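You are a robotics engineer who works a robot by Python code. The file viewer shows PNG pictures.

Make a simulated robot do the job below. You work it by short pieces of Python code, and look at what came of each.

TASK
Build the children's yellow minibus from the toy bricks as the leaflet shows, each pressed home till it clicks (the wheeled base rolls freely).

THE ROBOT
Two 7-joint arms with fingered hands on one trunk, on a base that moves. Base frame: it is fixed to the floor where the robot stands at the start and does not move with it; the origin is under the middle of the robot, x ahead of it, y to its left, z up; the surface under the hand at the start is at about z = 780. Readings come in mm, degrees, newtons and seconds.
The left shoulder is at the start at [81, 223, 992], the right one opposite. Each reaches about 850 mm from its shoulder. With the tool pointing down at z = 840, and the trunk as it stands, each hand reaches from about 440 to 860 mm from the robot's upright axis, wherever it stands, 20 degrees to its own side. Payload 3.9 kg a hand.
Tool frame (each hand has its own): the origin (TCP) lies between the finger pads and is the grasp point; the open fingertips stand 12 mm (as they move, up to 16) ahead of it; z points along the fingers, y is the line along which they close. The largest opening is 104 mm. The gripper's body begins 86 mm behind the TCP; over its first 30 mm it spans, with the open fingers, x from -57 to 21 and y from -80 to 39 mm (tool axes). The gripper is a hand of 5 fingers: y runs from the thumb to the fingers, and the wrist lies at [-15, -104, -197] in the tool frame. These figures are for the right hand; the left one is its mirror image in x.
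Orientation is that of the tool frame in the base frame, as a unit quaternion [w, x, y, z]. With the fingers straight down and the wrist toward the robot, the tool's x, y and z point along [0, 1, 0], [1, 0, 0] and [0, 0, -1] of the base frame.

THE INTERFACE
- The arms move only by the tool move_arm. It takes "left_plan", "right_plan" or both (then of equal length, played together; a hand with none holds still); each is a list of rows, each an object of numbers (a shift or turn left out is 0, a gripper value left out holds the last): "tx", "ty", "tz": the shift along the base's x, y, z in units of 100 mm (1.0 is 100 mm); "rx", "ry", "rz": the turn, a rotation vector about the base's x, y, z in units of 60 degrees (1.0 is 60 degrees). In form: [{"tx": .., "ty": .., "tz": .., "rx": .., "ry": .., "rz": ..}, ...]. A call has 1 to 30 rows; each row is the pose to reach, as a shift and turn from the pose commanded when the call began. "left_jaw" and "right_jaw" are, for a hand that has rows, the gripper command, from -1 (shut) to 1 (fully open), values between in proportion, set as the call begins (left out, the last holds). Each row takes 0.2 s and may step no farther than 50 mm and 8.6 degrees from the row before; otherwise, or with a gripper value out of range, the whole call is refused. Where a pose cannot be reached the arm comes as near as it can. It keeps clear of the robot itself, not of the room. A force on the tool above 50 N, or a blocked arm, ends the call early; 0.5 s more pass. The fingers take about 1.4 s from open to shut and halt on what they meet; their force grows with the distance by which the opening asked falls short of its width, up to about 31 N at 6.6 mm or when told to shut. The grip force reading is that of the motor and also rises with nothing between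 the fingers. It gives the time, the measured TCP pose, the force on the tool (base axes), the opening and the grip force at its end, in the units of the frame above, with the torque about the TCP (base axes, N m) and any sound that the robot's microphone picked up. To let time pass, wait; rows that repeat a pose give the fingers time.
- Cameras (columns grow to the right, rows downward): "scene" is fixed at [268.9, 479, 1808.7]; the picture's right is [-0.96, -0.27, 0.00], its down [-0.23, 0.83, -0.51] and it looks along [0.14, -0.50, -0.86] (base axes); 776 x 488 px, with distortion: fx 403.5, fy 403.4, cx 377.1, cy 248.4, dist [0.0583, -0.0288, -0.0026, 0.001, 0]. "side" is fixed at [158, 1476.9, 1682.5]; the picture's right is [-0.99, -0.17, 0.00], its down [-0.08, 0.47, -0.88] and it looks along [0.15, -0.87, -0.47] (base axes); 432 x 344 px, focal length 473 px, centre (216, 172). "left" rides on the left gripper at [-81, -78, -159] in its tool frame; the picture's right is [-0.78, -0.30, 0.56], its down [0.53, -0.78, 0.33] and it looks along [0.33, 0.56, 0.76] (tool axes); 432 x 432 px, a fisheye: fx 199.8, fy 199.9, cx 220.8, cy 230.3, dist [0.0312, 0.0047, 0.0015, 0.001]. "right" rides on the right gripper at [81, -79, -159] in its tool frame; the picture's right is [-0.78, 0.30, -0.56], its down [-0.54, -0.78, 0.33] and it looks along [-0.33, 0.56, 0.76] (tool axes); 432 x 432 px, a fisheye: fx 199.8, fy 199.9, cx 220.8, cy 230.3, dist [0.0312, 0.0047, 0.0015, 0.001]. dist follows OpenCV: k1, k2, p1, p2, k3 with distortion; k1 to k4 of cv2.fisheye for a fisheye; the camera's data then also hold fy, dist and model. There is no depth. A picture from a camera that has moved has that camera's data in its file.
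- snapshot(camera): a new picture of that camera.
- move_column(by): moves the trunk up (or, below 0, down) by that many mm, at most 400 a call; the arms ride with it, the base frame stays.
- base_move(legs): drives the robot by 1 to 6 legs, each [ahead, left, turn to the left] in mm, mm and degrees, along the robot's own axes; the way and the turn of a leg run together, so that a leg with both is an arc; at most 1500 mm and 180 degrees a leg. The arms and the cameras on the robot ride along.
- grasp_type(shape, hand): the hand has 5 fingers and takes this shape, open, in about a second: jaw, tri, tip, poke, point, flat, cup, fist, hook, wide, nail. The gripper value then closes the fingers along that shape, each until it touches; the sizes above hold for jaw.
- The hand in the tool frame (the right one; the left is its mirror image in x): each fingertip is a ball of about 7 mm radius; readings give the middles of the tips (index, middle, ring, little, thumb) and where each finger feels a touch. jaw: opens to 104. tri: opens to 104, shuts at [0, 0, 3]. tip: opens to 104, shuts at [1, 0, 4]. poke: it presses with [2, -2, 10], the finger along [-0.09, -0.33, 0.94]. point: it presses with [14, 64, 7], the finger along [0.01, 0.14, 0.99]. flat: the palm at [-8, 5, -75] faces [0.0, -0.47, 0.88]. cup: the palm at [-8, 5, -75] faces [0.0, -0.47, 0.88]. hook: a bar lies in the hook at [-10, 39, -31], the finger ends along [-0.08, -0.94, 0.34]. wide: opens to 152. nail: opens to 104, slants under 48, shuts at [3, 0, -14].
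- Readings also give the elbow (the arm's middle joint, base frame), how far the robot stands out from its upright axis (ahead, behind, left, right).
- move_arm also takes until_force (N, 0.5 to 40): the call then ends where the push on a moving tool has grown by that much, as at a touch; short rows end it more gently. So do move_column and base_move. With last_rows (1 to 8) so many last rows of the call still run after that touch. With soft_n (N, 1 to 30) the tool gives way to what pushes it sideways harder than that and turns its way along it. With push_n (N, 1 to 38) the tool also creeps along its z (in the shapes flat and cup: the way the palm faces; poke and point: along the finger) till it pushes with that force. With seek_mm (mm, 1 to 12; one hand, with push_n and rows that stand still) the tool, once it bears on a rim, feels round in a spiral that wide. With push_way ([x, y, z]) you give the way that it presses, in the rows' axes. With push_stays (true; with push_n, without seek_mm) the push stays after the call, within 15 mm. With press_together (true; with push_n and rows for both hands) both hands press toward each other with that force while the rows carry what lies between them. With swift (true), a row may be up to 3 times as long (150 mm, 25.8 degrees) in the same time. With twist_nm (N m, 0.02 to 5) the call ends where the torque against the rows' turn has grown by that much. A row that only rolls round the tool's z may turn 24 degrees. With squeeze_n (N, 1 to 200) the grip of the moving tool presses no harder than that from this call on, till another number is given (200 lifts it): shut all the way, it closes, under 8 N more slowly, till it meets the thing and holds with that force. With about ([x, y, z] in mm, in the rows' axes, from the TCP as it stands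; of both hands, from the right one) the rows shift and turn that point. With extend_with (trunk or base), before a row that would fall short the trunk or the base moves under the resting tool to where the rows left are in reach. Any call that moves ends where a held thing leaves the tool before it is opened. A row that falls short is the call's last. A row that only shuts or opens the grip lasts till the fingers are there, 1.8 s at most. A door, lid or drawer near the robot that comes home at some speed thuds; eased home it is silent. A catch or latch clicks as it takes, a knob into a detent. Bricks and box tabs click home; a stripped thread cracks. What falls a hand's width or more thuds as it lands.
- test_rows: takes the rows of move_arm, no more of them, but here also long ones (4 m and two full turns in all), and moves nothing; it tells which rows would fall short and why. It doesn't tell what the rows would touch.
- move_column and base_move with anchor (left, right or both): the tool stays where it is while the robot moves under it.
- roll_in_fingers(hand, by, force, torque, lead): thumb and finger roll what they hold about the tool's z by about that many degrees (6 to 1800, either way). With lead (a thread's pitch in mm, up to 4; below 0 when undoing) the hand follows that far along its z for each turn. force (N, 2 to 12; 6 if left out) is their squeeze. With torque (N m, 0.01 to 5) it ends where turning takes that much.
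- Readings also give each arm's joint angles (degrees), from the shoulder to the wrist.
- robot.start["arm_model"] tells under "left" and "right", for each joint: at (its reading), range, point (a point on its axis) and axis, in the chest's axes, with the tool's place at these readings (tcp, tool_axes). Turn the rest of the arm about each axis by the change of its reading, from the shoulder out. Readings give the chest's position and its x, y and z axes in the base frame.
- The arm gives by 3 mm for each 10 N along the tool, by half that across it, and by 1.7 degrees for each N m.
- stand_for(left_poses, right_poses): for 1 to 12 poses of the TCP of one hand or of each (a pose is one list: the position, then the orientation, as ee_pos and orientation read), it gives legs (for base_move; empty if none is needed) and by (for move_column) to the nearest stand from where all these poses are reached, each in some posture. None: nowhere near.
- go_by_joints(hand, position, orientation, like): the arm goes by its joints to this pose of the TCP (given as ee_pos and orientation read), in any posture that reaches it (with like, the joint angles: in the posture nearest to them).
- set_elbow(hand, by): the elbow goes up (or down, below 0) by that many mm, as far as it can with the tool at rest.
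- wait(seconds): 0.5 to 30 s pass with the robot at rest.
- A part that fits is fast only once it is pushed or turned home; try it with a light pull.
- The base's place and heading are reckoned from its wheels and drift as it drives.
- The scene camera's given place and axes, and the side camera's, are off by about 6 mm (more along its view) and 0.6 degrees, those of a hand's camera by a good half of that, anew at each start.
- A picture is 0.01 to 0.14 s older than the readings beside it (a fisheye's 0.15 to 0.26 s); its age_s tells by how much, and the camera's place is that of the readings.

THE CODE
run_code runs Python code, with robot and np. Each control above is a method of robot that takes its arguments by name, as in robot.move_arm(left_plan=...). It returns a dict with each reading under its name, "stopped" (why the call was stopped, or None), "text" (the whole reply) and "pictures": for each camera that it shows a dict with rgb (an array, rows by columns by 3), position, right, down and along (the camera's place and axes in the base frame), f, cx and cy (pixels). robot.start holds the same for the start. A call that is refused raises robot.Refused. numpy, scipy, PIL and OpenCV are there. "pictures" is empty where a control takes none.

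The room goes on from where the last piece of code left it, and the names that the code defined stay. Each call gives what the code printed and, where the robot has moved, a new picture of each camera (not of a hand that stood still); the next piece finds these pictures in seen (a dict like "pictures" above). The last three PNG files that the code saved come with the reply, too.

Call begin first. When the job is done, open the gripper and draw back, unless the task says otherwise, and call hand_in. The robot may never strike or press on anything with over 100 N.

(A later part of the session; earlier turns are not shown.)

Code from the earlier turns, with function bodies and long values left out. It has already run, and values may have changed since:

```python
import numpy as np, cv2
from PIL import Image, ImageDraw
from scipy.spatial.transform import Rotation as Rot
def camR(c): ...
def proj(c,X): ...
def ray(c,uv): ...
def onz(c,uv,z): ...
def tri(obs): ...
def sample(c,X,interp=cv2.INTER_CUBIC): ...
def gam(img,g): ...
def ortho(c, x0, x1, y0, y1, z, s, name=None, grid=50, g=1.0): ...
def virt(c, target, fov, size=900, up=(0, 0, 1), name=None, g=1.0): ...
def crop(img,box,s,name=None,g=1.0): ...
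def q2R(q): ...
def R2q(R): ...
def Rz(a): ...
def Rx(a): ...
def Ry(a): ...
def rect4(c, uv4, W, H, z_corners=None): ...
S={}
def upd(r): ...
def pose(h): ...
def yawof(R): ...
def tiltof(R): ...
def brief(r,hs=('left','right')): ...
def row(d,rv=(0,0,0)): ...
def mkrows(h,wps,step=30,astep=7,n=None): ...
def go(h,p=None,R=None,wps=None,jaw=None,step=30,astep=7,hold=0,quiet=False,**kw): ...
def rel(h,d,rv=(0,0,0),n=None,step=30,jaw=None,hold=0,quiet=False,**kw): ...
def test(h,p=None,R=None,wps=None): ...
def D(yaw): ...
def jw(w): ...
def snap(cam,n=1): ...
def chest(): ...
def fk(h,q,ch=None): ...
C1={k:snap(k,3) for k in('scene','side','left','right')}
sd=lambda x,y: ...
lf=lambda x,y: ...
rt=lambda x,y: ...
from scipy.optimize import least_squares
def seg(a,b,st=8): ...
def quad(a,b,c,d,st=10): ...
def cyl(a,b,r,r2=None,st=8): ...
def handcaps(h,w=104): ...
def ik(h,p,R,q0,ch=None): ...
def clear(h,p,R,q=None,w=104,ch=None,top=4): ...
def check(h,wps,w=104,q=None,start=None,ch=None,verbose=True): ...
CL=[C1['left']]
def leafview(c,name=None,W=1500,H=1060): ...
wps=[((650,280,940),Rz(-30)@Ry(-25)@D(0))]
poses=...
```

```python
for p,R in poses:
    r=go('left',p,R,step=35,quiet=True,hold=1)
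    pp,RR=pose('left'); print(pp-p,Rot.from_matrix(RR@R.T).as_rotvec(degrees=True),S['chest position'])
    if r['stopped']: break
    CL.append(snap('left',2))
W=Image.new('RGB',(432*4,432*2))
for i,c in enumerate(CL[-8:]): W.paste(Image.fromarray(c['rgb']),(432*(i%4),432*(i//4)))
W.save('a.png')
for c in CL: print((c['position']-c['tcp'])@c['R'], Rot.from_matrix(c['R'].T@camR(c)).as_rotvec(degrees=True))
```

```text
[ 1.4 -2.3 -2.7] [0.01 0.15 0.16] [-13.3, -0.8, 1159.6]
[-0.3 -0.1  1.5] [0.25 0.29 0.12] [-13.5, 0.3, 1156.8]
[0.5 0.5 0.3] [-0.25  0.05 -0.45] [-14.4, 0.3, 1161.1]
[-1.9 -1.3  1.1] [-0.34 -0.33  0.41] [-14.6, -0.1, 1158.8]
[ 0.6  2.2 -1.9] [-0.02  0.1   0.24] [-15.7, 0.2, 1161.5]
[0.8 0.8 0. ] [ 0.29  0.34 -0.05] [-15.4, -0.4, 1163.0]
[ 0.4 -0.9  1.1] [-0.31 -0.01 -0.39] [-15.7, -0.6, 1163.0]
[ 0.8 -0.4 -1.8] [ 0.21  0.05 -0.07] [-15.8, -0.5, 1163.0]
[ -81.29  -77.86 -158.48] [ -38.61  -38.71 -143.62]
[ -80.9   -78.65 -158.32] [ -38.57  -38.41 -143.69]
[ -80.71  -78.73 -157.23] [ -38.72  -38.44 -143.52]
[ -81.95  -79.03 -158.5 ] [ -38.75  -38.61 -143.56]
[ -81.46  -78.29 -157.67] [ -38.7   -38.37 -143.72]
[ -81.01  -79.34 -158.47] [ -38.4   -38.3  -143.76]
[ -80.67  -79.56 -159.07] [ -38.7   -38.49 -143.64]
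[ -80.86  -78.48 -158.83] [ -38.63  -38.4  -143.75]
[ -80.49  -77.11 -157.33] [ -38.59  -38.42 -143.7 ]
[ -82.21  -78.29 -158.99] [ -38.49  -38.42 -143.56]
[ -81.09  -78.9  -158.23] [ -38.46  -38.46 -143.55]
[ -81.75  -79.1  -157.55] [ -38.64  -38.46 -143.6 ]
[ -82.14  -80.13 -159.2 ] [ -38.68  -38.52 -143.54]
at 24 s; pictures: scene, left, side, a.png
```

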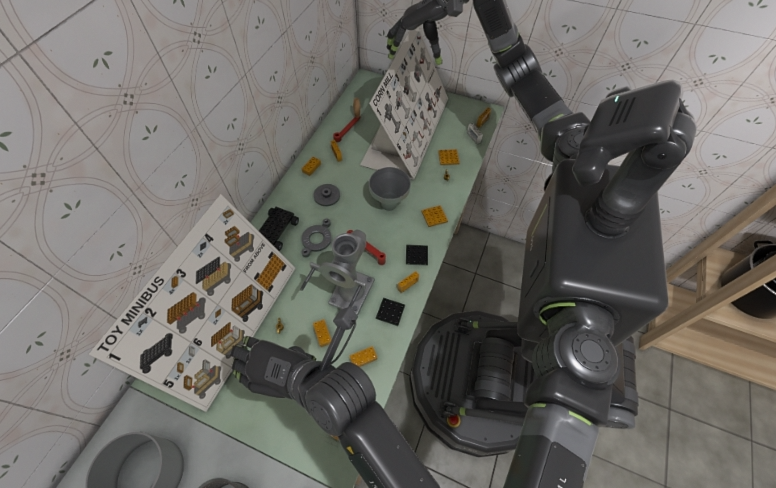

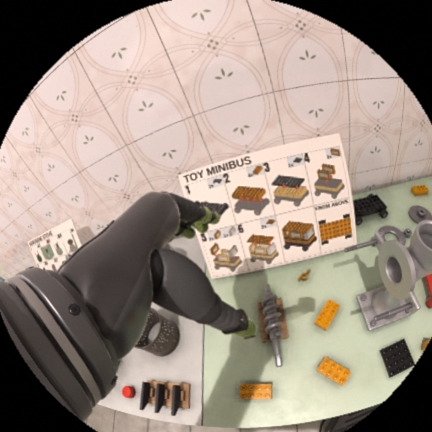

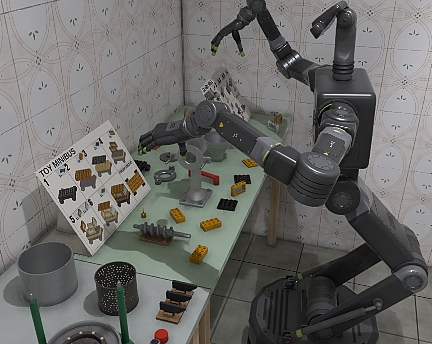

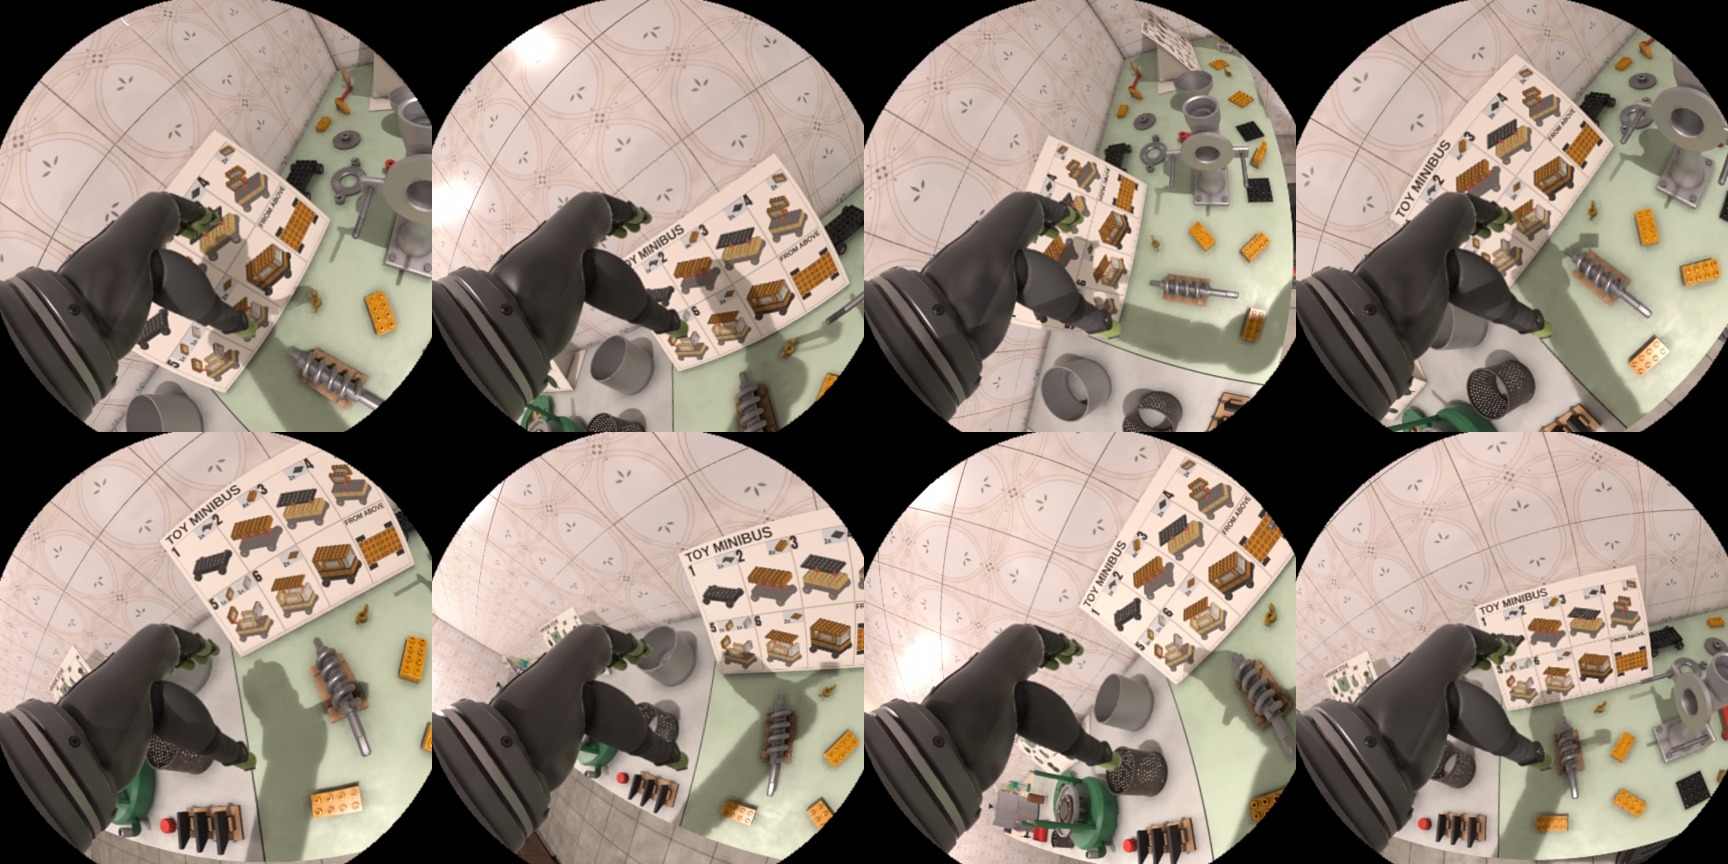

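```python
lib4=r'''
def handmask(cs):
    # pixels that stay dark and alike in all views = own hand; plus the black rim
    g=np.array([cv2.cvtColor(c['rgb'],cv2.COLOR_RGB2GRAY) for c in cs]).astype(float)
    m=(np.percentile(g,85,axis=0)<105).astype(np.uint8)
    return cv2.dilate(m,np.ones((13,13),np.uint8))
def planeX(o,u,v,W,H): return np.array(o,float)+np.arange(W)[None,:,None]*np.array(u,float)+np.arange(H)[:,None,None]*np.array(v,float)
def tracks_on_plane(cs,mask,o,u,v,W,H,refs,half=16,search=16,maxn=120,minncc=0.9):
    X=planeX(o,u,v,W,H); G=[];M=[]
    for c in cs:
        uv=proj(c,X).astype(np.float32)
        g=cv2.remap(cv2.cvtColor(c['rgb'],cv2.COLOR_RGB2GRAY).astype(np.float32),uv[...,0],uv[...,1],cv2.INTER_CUBIC)
        m=cv2.remap(1-mask,uv[...,0],uv[...,1],cv2.INTER_NEAREST,borderValue=0)
        sc=np.minimum(np.linalg.norm(np.gradient(uv,axis=0),axis=-1),np.linalg.norm(np.gradient(uv,axis=1),axis=-1))
        m=m*(sc>0.2)
        G.append(cv2.GaussianBlur(g,(0,0),1.5)); M.append(cv2.erode(m.astype(np.uint8),np.ones((2*half+5,2*half+5),np.uint8),borderValue=0))
    T=[]
    for r in refs:
        pts=cv2.goodFeaturesToTrack(G[r],maxn,0.02,18,mask=M[r],blockSize=15)
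        if pts is None: continue
        for x,y in pts[:,0].astype(int):
            b=half+search
            if x<b or y<b or x>=W-b or y>=H-b: continue
            tp=G[r][y-half:y+half+1,x-half:x+half+1]; t=[]
            for i,c in enumerate(cs):
                if not M[i][y,x]: continue
                R=cv2.matchTemplate(G[i][y-b:y+b+1,x-b:x+b+1],tp,cv2.TM_CCOEFF_NORMED)
                j,k=np.unravel_index(R.argmax(),R.shape)
                if R[j,k]<minncc or min(j,k)<1 or max(j,k)>2*search-1: continue
                gx=(R[j,k+1]-R[j,k-1])/2; gy=(R[j+1,k]-R[j-1,k])/2
                Hs=np.array([[R[j,k+1]-2*R[j,k]+R[j,k-1],(R[j+1,k+1]-R[j+1,k-1]-R[j-1,k+1]+R[j-1,k-1])/4],[0,R[j+1,k]-2*R[j,k]+R[j-1,k]]]); Hs[1,0]=Hs[0,1]
                if np.linalg.eigvalsh(Hs).max()>-0.002: continue
                d=-np.linalg.solve(Hs,[gx,gy])
                if np.abs(d).max()>1: continue
                P=np.array(o,float)+(x+k-search+d[0])*np.array(u)+(y+j-search+d[1])*np.array(v)
                t.append((i,proj(c,P)))
            if len(t)>=4: T.append((X[y,x].copy(),t))
    return T
def moved(c,d):
    # d: shift (3, camera axes) and turn (3, degrees, camera axes)
    c=dict(c); R=camR(c); U,_,Vt=np.linalg.svd(R); R=U@Vt
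    c['position']=np.asarray(c['position'])+R@d[:3]; R=R@Rot.from_rotvec(np.radians(d[3:6])).as_matrix()
    c['right'],c['down'],c['along']=R.T
    return c
def triall(cs,T):
    # returns residuals with points eliminated
    I=np.array([i for _,t in T for i,_ in t]); J=np.array([j for j,(_,t) in enumerate(T) for _ in t]); UV=np.array([uv for _,t in T for _,uv in t])
    d=np.zeros((len(I),3)); o=np.zeros((len(I),3))
    for i,c in enumerate(cs):
        m=I==i
        if m.any(): d[m]=ray(c,UV[m]); o[m]=c['position']
    X0=np.array([x for x,_ in T]); w=1/np.sum((X0[J]-o)**2,1)
    M=(np.eye(3)-d[:,:,None]*d[:,None,:])*w[:,None,None]
    A=np.zeros((len(T),3,3)); b=np.zeros((len(T),3)); np.add.at(A,J,M); np.add.at(b,J,np.einsum('nij,nj->ni',M,o))
    X=np.linalg.solve(A,b[...,None])[...,0]; res=np.zeros((len(I),2))
    for i,c in enumerate(cs):
        m=I==i
        if m.any(): res[m]=proj(c,X[J[m]])-UV[m]
    return res,X,I,J
'''
open('lib4.py','w').write(lib4); exec(lib4)
ML=handmask(CL)
TL,TR,BR,BL=[np.array(x,float) for x in[(856,408,1046),(799,-12,1046),(649,5,787),(706,425,787)]]
u=(TR-TL)/np.linalg.norm(TR-TL)*.7; v=(BL-TL)/np.linalg.norm(BL-TL)*.7
T1=tracks_on_plane(CL,ML,TL-30*u-30*v,u,v,670,490,[3,6,9])
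uw=np.array([-.136,-.991,0])*1.2
T2=tracks_on_plane(CL,ML,(972,800,1500),uw,(0,0,-1.2),1100,400,[2,5,12],half=20,minncc=.88)
print(len(T1),len(T2))
T=T1+T2
res,X,I,J=triall(CL,T); print('raw',np.median(np.linalg.norm(res,axis=1)),np.bincount(I))
s=least_squares(lambda d:triall([moved(c,d) for c in CL],T)[0].ravel(),np.zeros(6),loss='soft_l1',f_scale=.3)
res=s.fun.reshape(-1,2); print(s.x,np.median(np.linalg.norm(res,axis=1)))
n=len(CL)
def f2(d):
    cs=[moved(c,d[:6]+d[6+6*i:12+6*i]) for i,c in enumerate(CL)]
    return np.r_[triall(cs,T)[0].ravel(),(d[6:].reshape(-1,6)/[.6,.6,.6,.1,.1,.1]).ravel()*.2]
s2=least_squares(f2,np.r_[s.x,np.zeros(6*n)],loss='soft_l1',f_scale=.3,max_nfev=12)
print(s2.x[:6],np.median(np.linalg.norm(s2.fun[:-6*n].reshape(-1,2),axis=1))); print(s2.x[6:].reshape(-1,6))
```

```text
335 136
raw 1.230060924660966 [114 413 432 402 255 200 373 178 110 363 331 404 439]
[-0.51  0.94  8.29 -0.27  0.02  0.26] 0.5105934318828628
[-0.59  1.02  7.72 -0.42 -0.07 -0.19] 0.06363682417247321
[[-0.14  0.47 -0.19 -0.18  0.09 -0.04]
 [ 0.59 -0.85  0.61 -0.05  0.11 -0.04]
 [ 0.53  1.   -0.16 -0.   -0.01 -0.05]
 [-0.63  2.4  -0.01 -0.13 -0.06 -0.04]
 [ 0.28 -0.65  1.36  0.05 -0.14  0.05]
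 [-0.11  0.19 -0.49  0.16 -0.22  0.04]
 [ 0.61 -0.18  1.25  0.03 -0.12 -0.05]
 [ 0.44 -0.84  0.02 -0.1  -0.07 -0.27]
 [-1.58 -0.61 -3.46  1.14  0.28  1.63]
 [ 0.19 -0.78  0.8   0.13  0.24  0.27]
 [ 0.46 -0.38  0.24 -0.07  0.01 -0.12]
 [ 0.07  0.69 -1.16 -0.11 -0.    0.12]
 [-0.87 -0.11  0.44  0.06 -0.04 -0.06]]
at 24 s; pictures: none, as the robot has not moved
```

```python
def look(h,n=2):
    upd(robot.wait(seconds=0.5)); c=snap(h,n); c['q']=np.array(S[h+'_joint angles']); c['ch']=chest(); return c
CL2=[look('left')]
poses2=[((600,300,1100),Rz(-60)@D(0)),((560,330,1000),Rz(-30)@D(0)),((560,330,1000),Rz(-60)@D(0)),((560,330,950),Rz(-10)@D(0)),((520,400,930),Rz(0)@D(0)),((520,380,1000),Rz(20)@D(0)),((600,330,960),Rz(-40)@Ry(-25)@D(0)),((520,380,1050),Rx(25)@Ry(-25)@D(0)),((480,330,1000),D(-8))]
check('left',poses2,verbose=True)
```

```text
to [ 600.  300. 1100.] err 0 q [100, 42, -75, 53, 109, -84, -46] el [276, 429, 1199] [('mill', ('idx', 159)), ('busleaf', ('lit', 172)), ('wall', ('lit', 216))]
to [ 560.  330. 1000.] err 0 q [91, 61, -80, 86, 92, -61, -6] el [196, 502, 1158] [('mill', ('idx', 145)), ('auger', ('idx', 154)), ('busleaf', ('ring', 155))]
to [ 560.  330. 1000.] err 0 q [88, 55, -74, 70, 110, -74, -48] el [226, 481, 1148] [('mill', ('idx', 127)), ('auger', ('mid', 153)), ('busleaf', ('ring', 156))]
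to [560. 330. 950.] err 0 q [84, 62, -81, 94, 71, -58, 26] el [192, 504, 1139] [('auger', ('thumb', 105)), ('busleaf', ('mid', 133)), ('mill', ('idx', 135))]
to [520. 400. 930.] err 0 q [81, 73, -82, 99, 67, -55, 33] el [136, 531, 1141] [('other', ('lit', 101)), ('auger', ('idx', 103)), ('busleaf', ('idx', 150))]
to [ 520.  380. 1000.] err 0 q [90, 68, -79, 104, 60, -77, 58] el [164, 520, 1156] [('other', ('ring', 145)), ('auger', ('thumb', 161)), ('mill', ('cam', 190))]
to [600. 330. 960.] err 0 q [65, 63, -62, 79, 116, -39, -46] el [175, 507, 1093] [('auger', ('thumb', 101)), ('busleaf', ('ring', 118)), ('mill', ('idx', 158))]
to [ 520.  380. 1050.] err 0 q [65, 74, -55, 122, 32, -67, 37] el [120, 535, 1122] [('auger', ('thumb', 133)), ('mill', ('cam', 149)), ('busleaf', ('ring', 159))]
to [ 480.  330. 1000.] err 0 q [67, 70, -52, 113, 68, -74, 31] el [140, 528, 1117] [('auger', ('idx', 152)), ('mill', ('idx', 164)), ('other', ('lit', 205))]
at 25 s; pictures: scene, side
```

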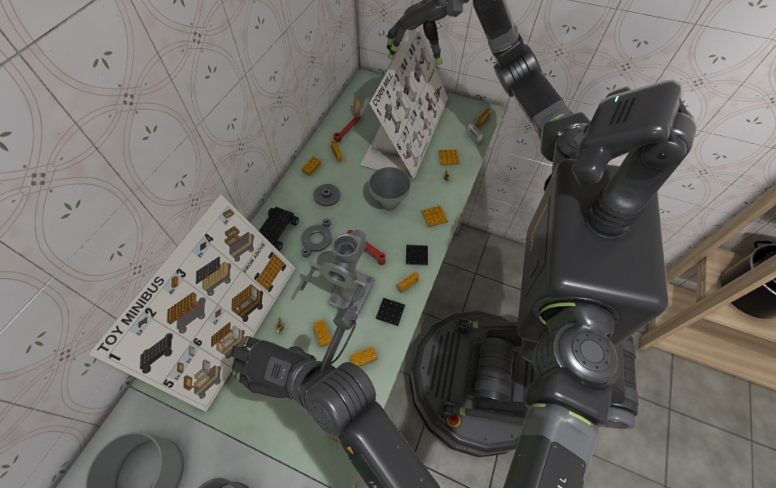

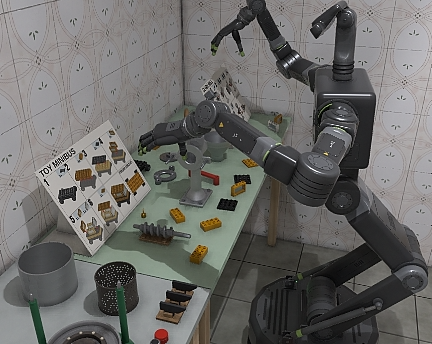

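```python
for p,R in poses2:
    r=go('left',p,R,step=35,quiet=True)
    if r['stopped']: break
    CL2.append(look('left'))
def calib(CS,T):
    n=len(CS)
    s=least_squares(lambda d:triall([moved(c,d) for c in CS],T)[0].ravel(),np.zeros(6),loss='soft_l1',f_scale=.3)
    print('mount only',s.x,np.median(np.linalg.norm(s.fun.reshape(-1,2),axis=1)))
    def f2(d):
        cs=[moved(c,d[:6]+d[6+6*i:12+6*i]) for i,c in enumerate(CS)]
        return np.r_[triall(cs,T)[0].ravel(),(d[6:].reshape(-1,6)/[.5,.5,.5,.1,.1,.1]).ravel()*.2]
    s2=least_squares(f2,np.r_[s.x,np.zeros(6*n)],loss='soft_l1',f_scale=.3,max_nfev=12)
    print('with jitter',s2.x[:6],np.median(np.linalg.norm(s2.fun[:-6*n].reshape(-1,2),axis=1))); print(s2.x[6:].reshape(-1,6))
    return s2.x[:6],[moved(c,s2.x[:6]+s2.x[6+6*i:12+6*i]) for i,c in enumerate(CS)]
T=tracks_on_plane(CL2,ML,TL-30*u-30*v,u,v,670,490,[0,5,7],maxn=80)+tracks_on_plane(CL2,ML,(972,800,1500),uw,(0,0,-1.2),1100,400,[0,4,9],half=20,minncc=.88,maxn=80)
dL,CLt=calib(CL2,T)
A=np.array([np.r_[(c['position']-c['tcp'])@c['R'],Rot.from_matrix(c['R'].T@camR(c)).as_rotvec(degrees=True)] for c in CLt]); print(A.mean(0),A.std(0))
B=[]
for c in CLt:
    p,R,_,_=fk('left',c['q'],c['ch']); B.append(np.r_[(c['position']-p)@R,Rot.from_matrix(R.T@camR(c)).as_rotvec(degrees=True)])
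print(np.mean(B,0),np.std(B,0))
```

```text
mount only [-1.59  1.36  7.04 -0.14  0.18  0.06] 0.3051154203490466
with jitter [-0.82  0.41  6.84 -0.35  0.04  0.1 ] 0.049651157378038914
[[-0.68 -0.21  0.58  0.03  0.04 -0.04]
 [ 0.15 -0.56 -0.08  0.04 -0.02  0.02]
 [ 0.8   0.22  0.29 -0.03 -0.03  0.03]
 [ 0.06  0.36  0.24 -0.02  0.04  0.05]
 [-0.23  0.34  0.36 -0.01 -0.04 -0.04]
 [-0.56 -0.22 -0.14  0.   -0.05 -0.07]
 [ 0.21  0.17 -0.97  0.   -0.04  0.04]
 [ 0.35  0.87  0.02  0.04 -0.01  0.04]
 [-0.41 -0.32  0.14 -0.03  0.08 -0.02]
 [ 0.27 -0.5  -1.21 -0.04  0.04 -0.02]]
[ -77.62  -75.01 -153.35  -38.72  -38.04 -143.71] [0.65 0.6  0.66 0.07 0.09 0.08]
[ -78.56  -72.81 -152.29  -38.71  -37.83 -143.7 ] [1.38 0.88 0.6  0.11 0.08 0.05]
at 47 s; pictures: scene, left, side
```

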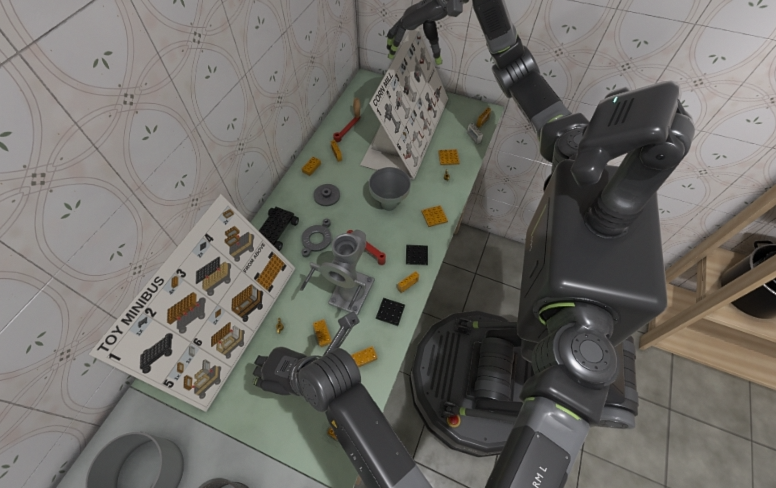

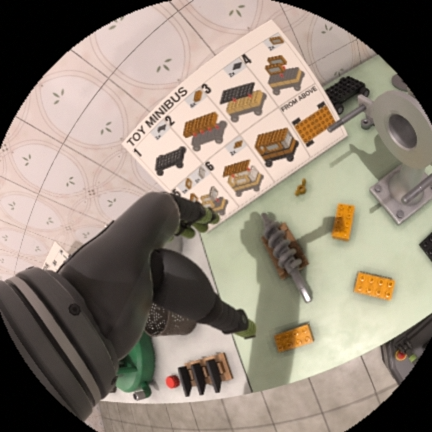

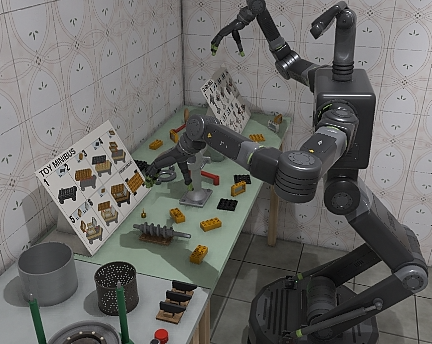

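```python
posesR=[((330,-480,1150),D(-20)),((290,-540,1050),D(-30)),((280,-560,960),D(-50)),((260,-600,1000),D(-75)),((320,-560,1000),Rz(-20)@Ry(-25)@D(0)),((320,-620,1080),Rz(-10)@Ry(-30)@D(0)),((340,-520,1080),Rz(10)@Ry(-20)@D(0)),((300,-520,1050),Rx(-25)@Ry(-20)@D(-20)),((310,-450,980),D(-40))]
check('right',posesR)
print(test('right',wps=posesR))
```

```text
to [ 330. -480. 1150.] err 0 q [27, 76, 28, 117, 73, -115, 33] el [68, -543, 1103] [('millleaf', ('mid', 153)), ('rwall', ('upper', 228)), ('hopper', ('idx', 289))]
to [ 290. -540. 1050.] err 0 q [-2, 57, 55, 123, 55, -114, 22] el [20, -508, 998] [('millleaf', ('idx', 154)), ('rwall', ('upper', 232)), ('nut2', ('thumb', 237))]
to [ 280. -560.  960.] err 0 q [-10, 46, 51, 126, 34, -108, 33] el [-15, -468, 946] [('millleaf', ('idx', 123)), ('nut2', ('thumb', 154)), ('rwall', ('lit', 211))]
to [ 260. -600. 1000.] err 0 q [-20, 60, 54, 121, 36, -115, 60] el [-24, -514, 1016] [('millleaf', ('idx', 148)), ('rwall', ('lit', 171)), ('nut2', ('thumb', 176))]
to [ 320. -560. 1000.] err 0 q [-26, 41, 63, 127, 54, -68, 7] el [-83, -450, 949] [('millleaf', ('idx', 115)), ('nut2', ('thumb', 174)), ('rwall', ('lit', 179))]
to [ 320. -620. 1080.] err 0 q [-22, 51, 74, 110, 76, -72, -12] el [-52, -490, 984] [('millleaf', ('idx', 135)), ('rwall', ('wrist', 179)), ('nut2', ('thumb', 224))]
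to [ 340. -520. 1080.] err 0 q [-23, 59, 68, 113, 89, -79, -13] el [-36, -515, 1022] [('millleaf', ('ring', 136)), ('rwall', ('fore', 202)), ('nut2', ('thumb', 247))]
to [ 300. -520. 1050.] err 0 q [-25, 44, 65, 142, 45, -80, 8] el [-75, -464, 961] [('millleaf', ('idx', 149)), ('nut2', ('thumb', 211)), ('hopper', ('idx', 251))]
to [ 310. -450.  980.] err 0 q [-14, 61, 38, 138, 47, -106, 57] el [-5, -516, 1015] [('millleaf', ('idx', 112)), ('nut2', ('thumb', 157)), ('hopper', ('idx', 164))]
every row is in reach
right fingertips at the last pose, as now bent (base frame): [[358.0, -483.0, 978.0], [347.0, -496.0, 977.0], [336.0, -509.0, 981.0], [325.0, -520.0, 1000.0], [264.0, -412.0, 978.0]]
at 47 s; pictures: scene, side
```

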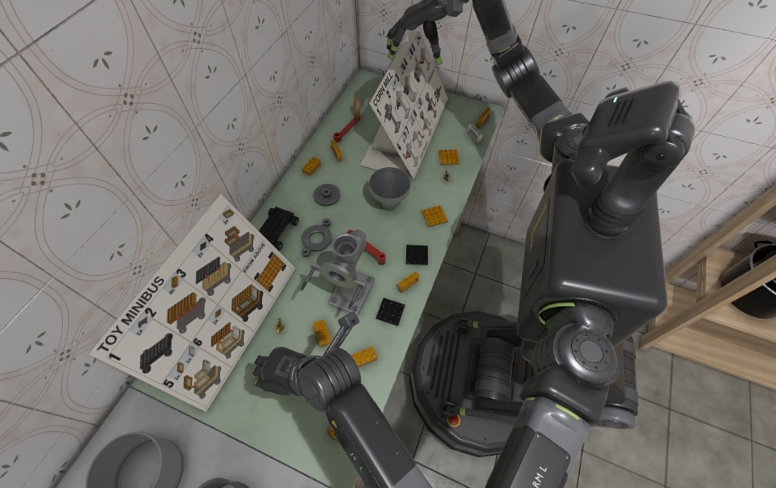

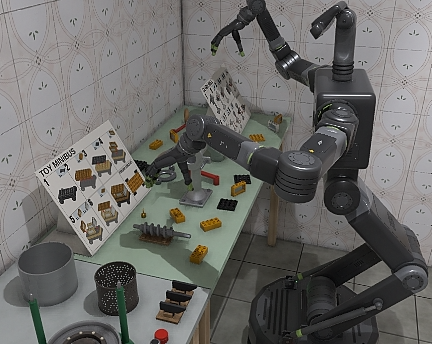

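```python
CR=[]
for p,R in posesR:
    r=go('right',p,R,step=35,quiet=True)
    print(np.round(pose('right')[0]-p,1),S['right_elbow'],np.round(S['right_joint angles']))
    if r['stopped']: break
    CR.append(look('right'))
W=Image.new('RGB',(432*4,432*2))
for i,c in enumerate(CR[-8:]): W.paste(Image.fromarray(c['rgb']),(432*(i%4),432*(i//4)))
W.save('a.png')
```

```text
[-0.1 -1.3  1. ] [-26.7, -543.1, 1201.1] [ 67. 103. -30. 117.  89. -88.  37.]
[-2.1  0.9 -0.5] [-114.9, -510.4, 1232.7] [ 69. 121. -59. 124.  82. -63.  42.]
[ 1.5 -0.2  0.6] [-89.7, -523.4, 1226.0] [ 65. 117. -73. 126.  58. -62.  74.]
[-0.8 -0.6 -1.1] [-82.3, -529.0, 1227.5] [ 64. 116. -64. 122.  63. -81.  88.]
[ 1.7 -1.2  0.8] [-141.4, -500.5, 1222.8] [ 71. 126. -85. 127.  34. -23.  66.]
[ 0.5  2.1 -1. ] [-102.4, -467.1, 1334.6] [ 40. 135. -69. 110.  48.  15.  64.]
[-2.9  0.3  1.6] [-39.5, -439.4, 1398.9] [ 21. 142. -57. 113.  40.  30.  73.]
[ 0.4 -1.5 -1.2] [-148.5, -479.7, 1264.9] [ 64. 132. -72. 142.  26. -38.  69.]
[ 1.3  0.7 -2.9] [-40.3, -537.7, 1230.3] [ 52. 110. -53. 138.  60. -71.  82.]
at 67 s; pictures: scene, right, side, a.png
```

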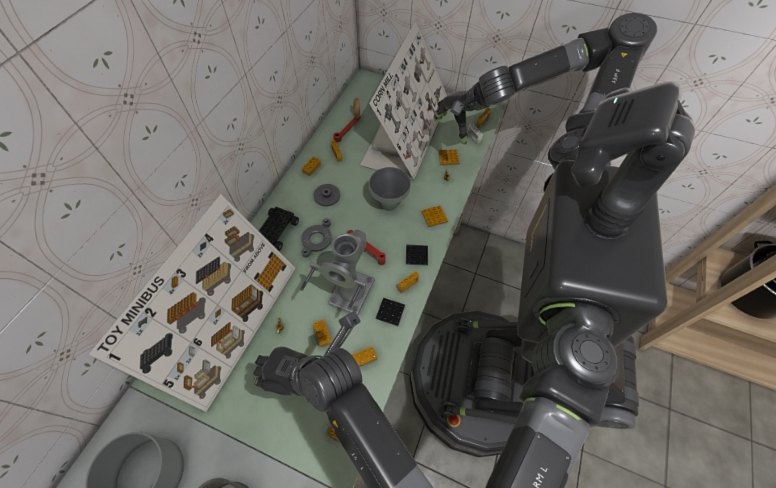

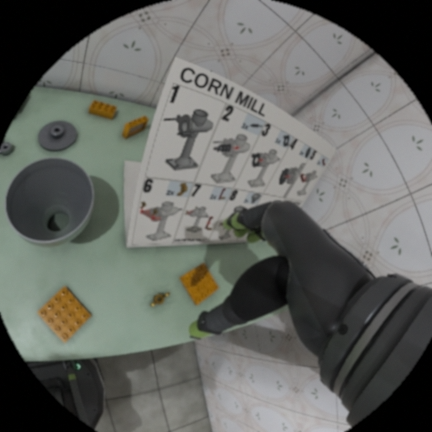

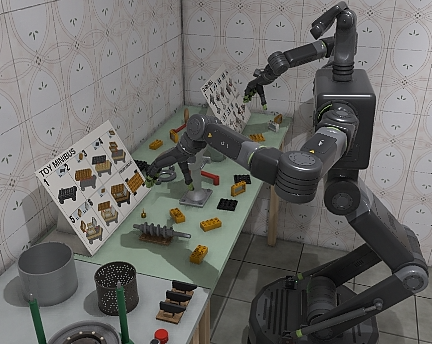

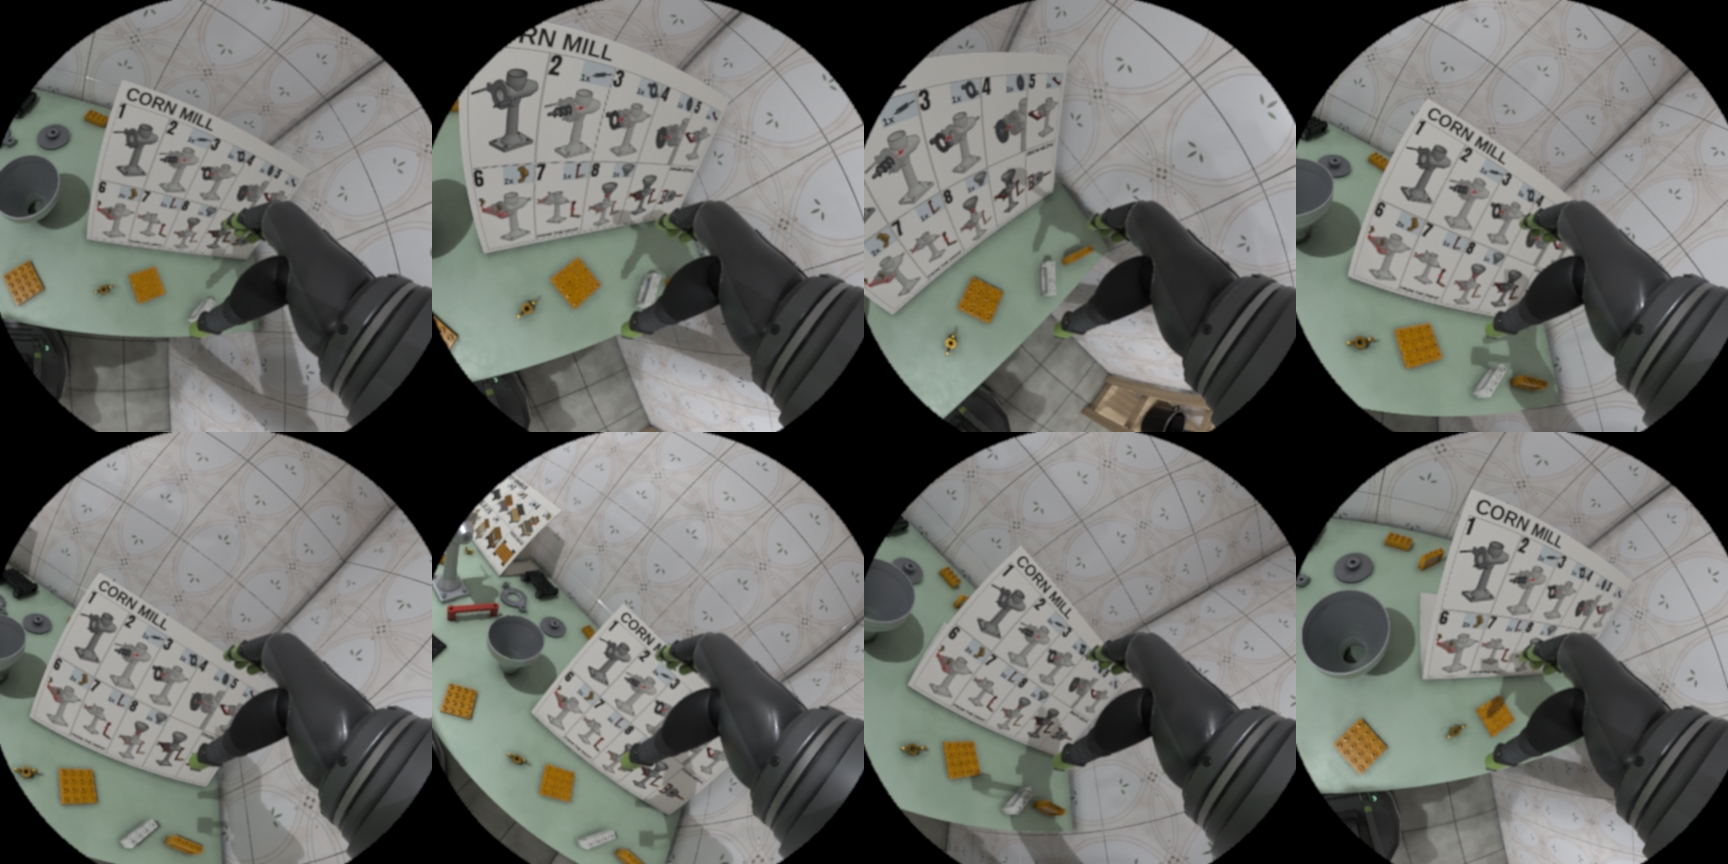

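```python
g=np.array([cv2.cvtColor(c['rgb'],cv2.COLOR_RGB2GRAY) for c in CR]).astype(float)
MR=cv2.dilate((np.percentile(g,85,axis=0)<90).astype(np.uint8),np.ones((13,13),np.uint8))
TL2,TR2,BL2=[np.array(x,float) for x in[(545,-420,1040),(503,-838,1040),(391,-405,783)]]
u2=(TR2-TL2)/np.linalg.norm(TR2-TL2)*.7; v2=(BL2-TL2)/np.linalg.norm(BL2-TL2)*.7
Ta=tracks_on_plane(CR,MR,TL2-30*u2-30*v2,u2,v2,670,490,[2,4,5],maxn=90)
Tb=tracks_on_plane(CR,MR,(860,0,1400),uw,(0,0,-1.2),750,500,[0,5,6],half=20,minncc=.85,maxn=60)
Tc=tracks_on_plane(CR,MR,(400,-200,788),(0,-.7,0),(-.7,0,0),700,250,[1,8],half=16,minncc=.85,maxn=20)
print(len(Ta),len(Tb),len(Tc))
dR,CRt=calib(CR,Ta+Tb+Tc)
AR=np.array([np.r_[(c['position']-c['tcp'])@c['R'],Rot.from_matrix(c['R'].T@camR(c)).as_rotvec(degrees=True)] for c in CRt]); print(AR.mean(0),AR.std(0))
```

```text
255 80 25
mount only [-0.58 -2.59 -0.83  0.07  0.2  -0.2 ] 0.38603774602181473
with jitter [-0.24 -3.33 -1.35  0.    0.2  -0.13] 0.05861147700834972
[[ 0.05 -0.5  -0.26  0.04 -0.06 -0.03]
 [-0.47  0.43  0.84 -0.03  0.01  0.08]
 [-0.98 -0.34  0.13 -0.05  0.   -0.  ]
 [-0.08  0.   -0.3  -0.02  0.01  0.  ]
 [ 0.34 -0.14 -0.63  0.01 -0.    0.01]
 [ 0.17  1.12 -0.03  0.    0.03 -0.04]
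 [ 0.3  -1.26 -0.36  0.02 -0.02 -0.01]
 [-0.36 -0.13  0.91  0.01  0.07  0.01]
 [ 0.98  1.25  0.09  0.02 -0.04 -0.02]]
[  83.55  -76.71 -160.66  -38.87   38.49  143.48] [0.53 0.62 0.82 0.1  0.09 0.06]
at 67 s; pictures: none, as the robot has not moved
```

```python
HE={'left':(A.mean(0)[:3],Rot.from_rotvec(A.mean(0)[3:],degrees=True).as_matrix(),dL),'right':(AR.mean(0)[:3],Rot.from_rotvec(AR.mean(0)[3:],degrees=True).as_matrix(),dR)}
print({k:(v[0].tolist(),Rot.from_matrix(v[1]).as_rotvec(degrees=True).tolist(),v[2].tolist()) for k,v in HE.items()})
def fixcam(c):
    h=c['name']; t,Rc,d=HE[h]; m=moved(c,d)
    R=camR(m); Rt=R@Rc.T                       # tool axes as the camera's data give them
    Rt=Rot.from_rotvec(.25*Rot.from_matrix(c['R']@Rt.T).as_rotvec()).as_matrix()@Rt
    p=.5*(m['position']-camR(m)@Rc.T@t)+.5*c['tcp']
    m['tcp'],m['R']=p,Rt; m['position']=p+Rt@t; m['right'],m['down'],m['along']=(Rt@Rc).T
    return m
def look(h,n=2):
    upd(robot.wait(seconds=0.5)); return fixcam(snap(h,n))
ortho(CLt[-1],270,700,0,600,780,2.4,'a.png')
ortho(CRt[-1],150,800,-800,-150,780,1.8,'b.png')
```

```text
{'left': ([-77.62252702473454, -75.0099717469833, -153.3468164814365], [-38.71531435956386, -38.0423943993614, -143.7076796552784], [-0.8232633227562967, 0.4051964542659407, 6.84467791341207, -0.35470448025392065, 0.04219865523199885, 0.09603120235779165]), 'right': ([83.54785547945922, -76.70747786891941, -160.6576846042941], [-38.87495481316697, 38.49458231389762, 143.47804759703507], [-0.24246472838265112, -3.3277396829761052, -1.3543170513196763, 0.0006002635603866315, 0.20262526801671008, -0.1327281261639421])}
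at 67 s; pictures: a.png, b.png
```

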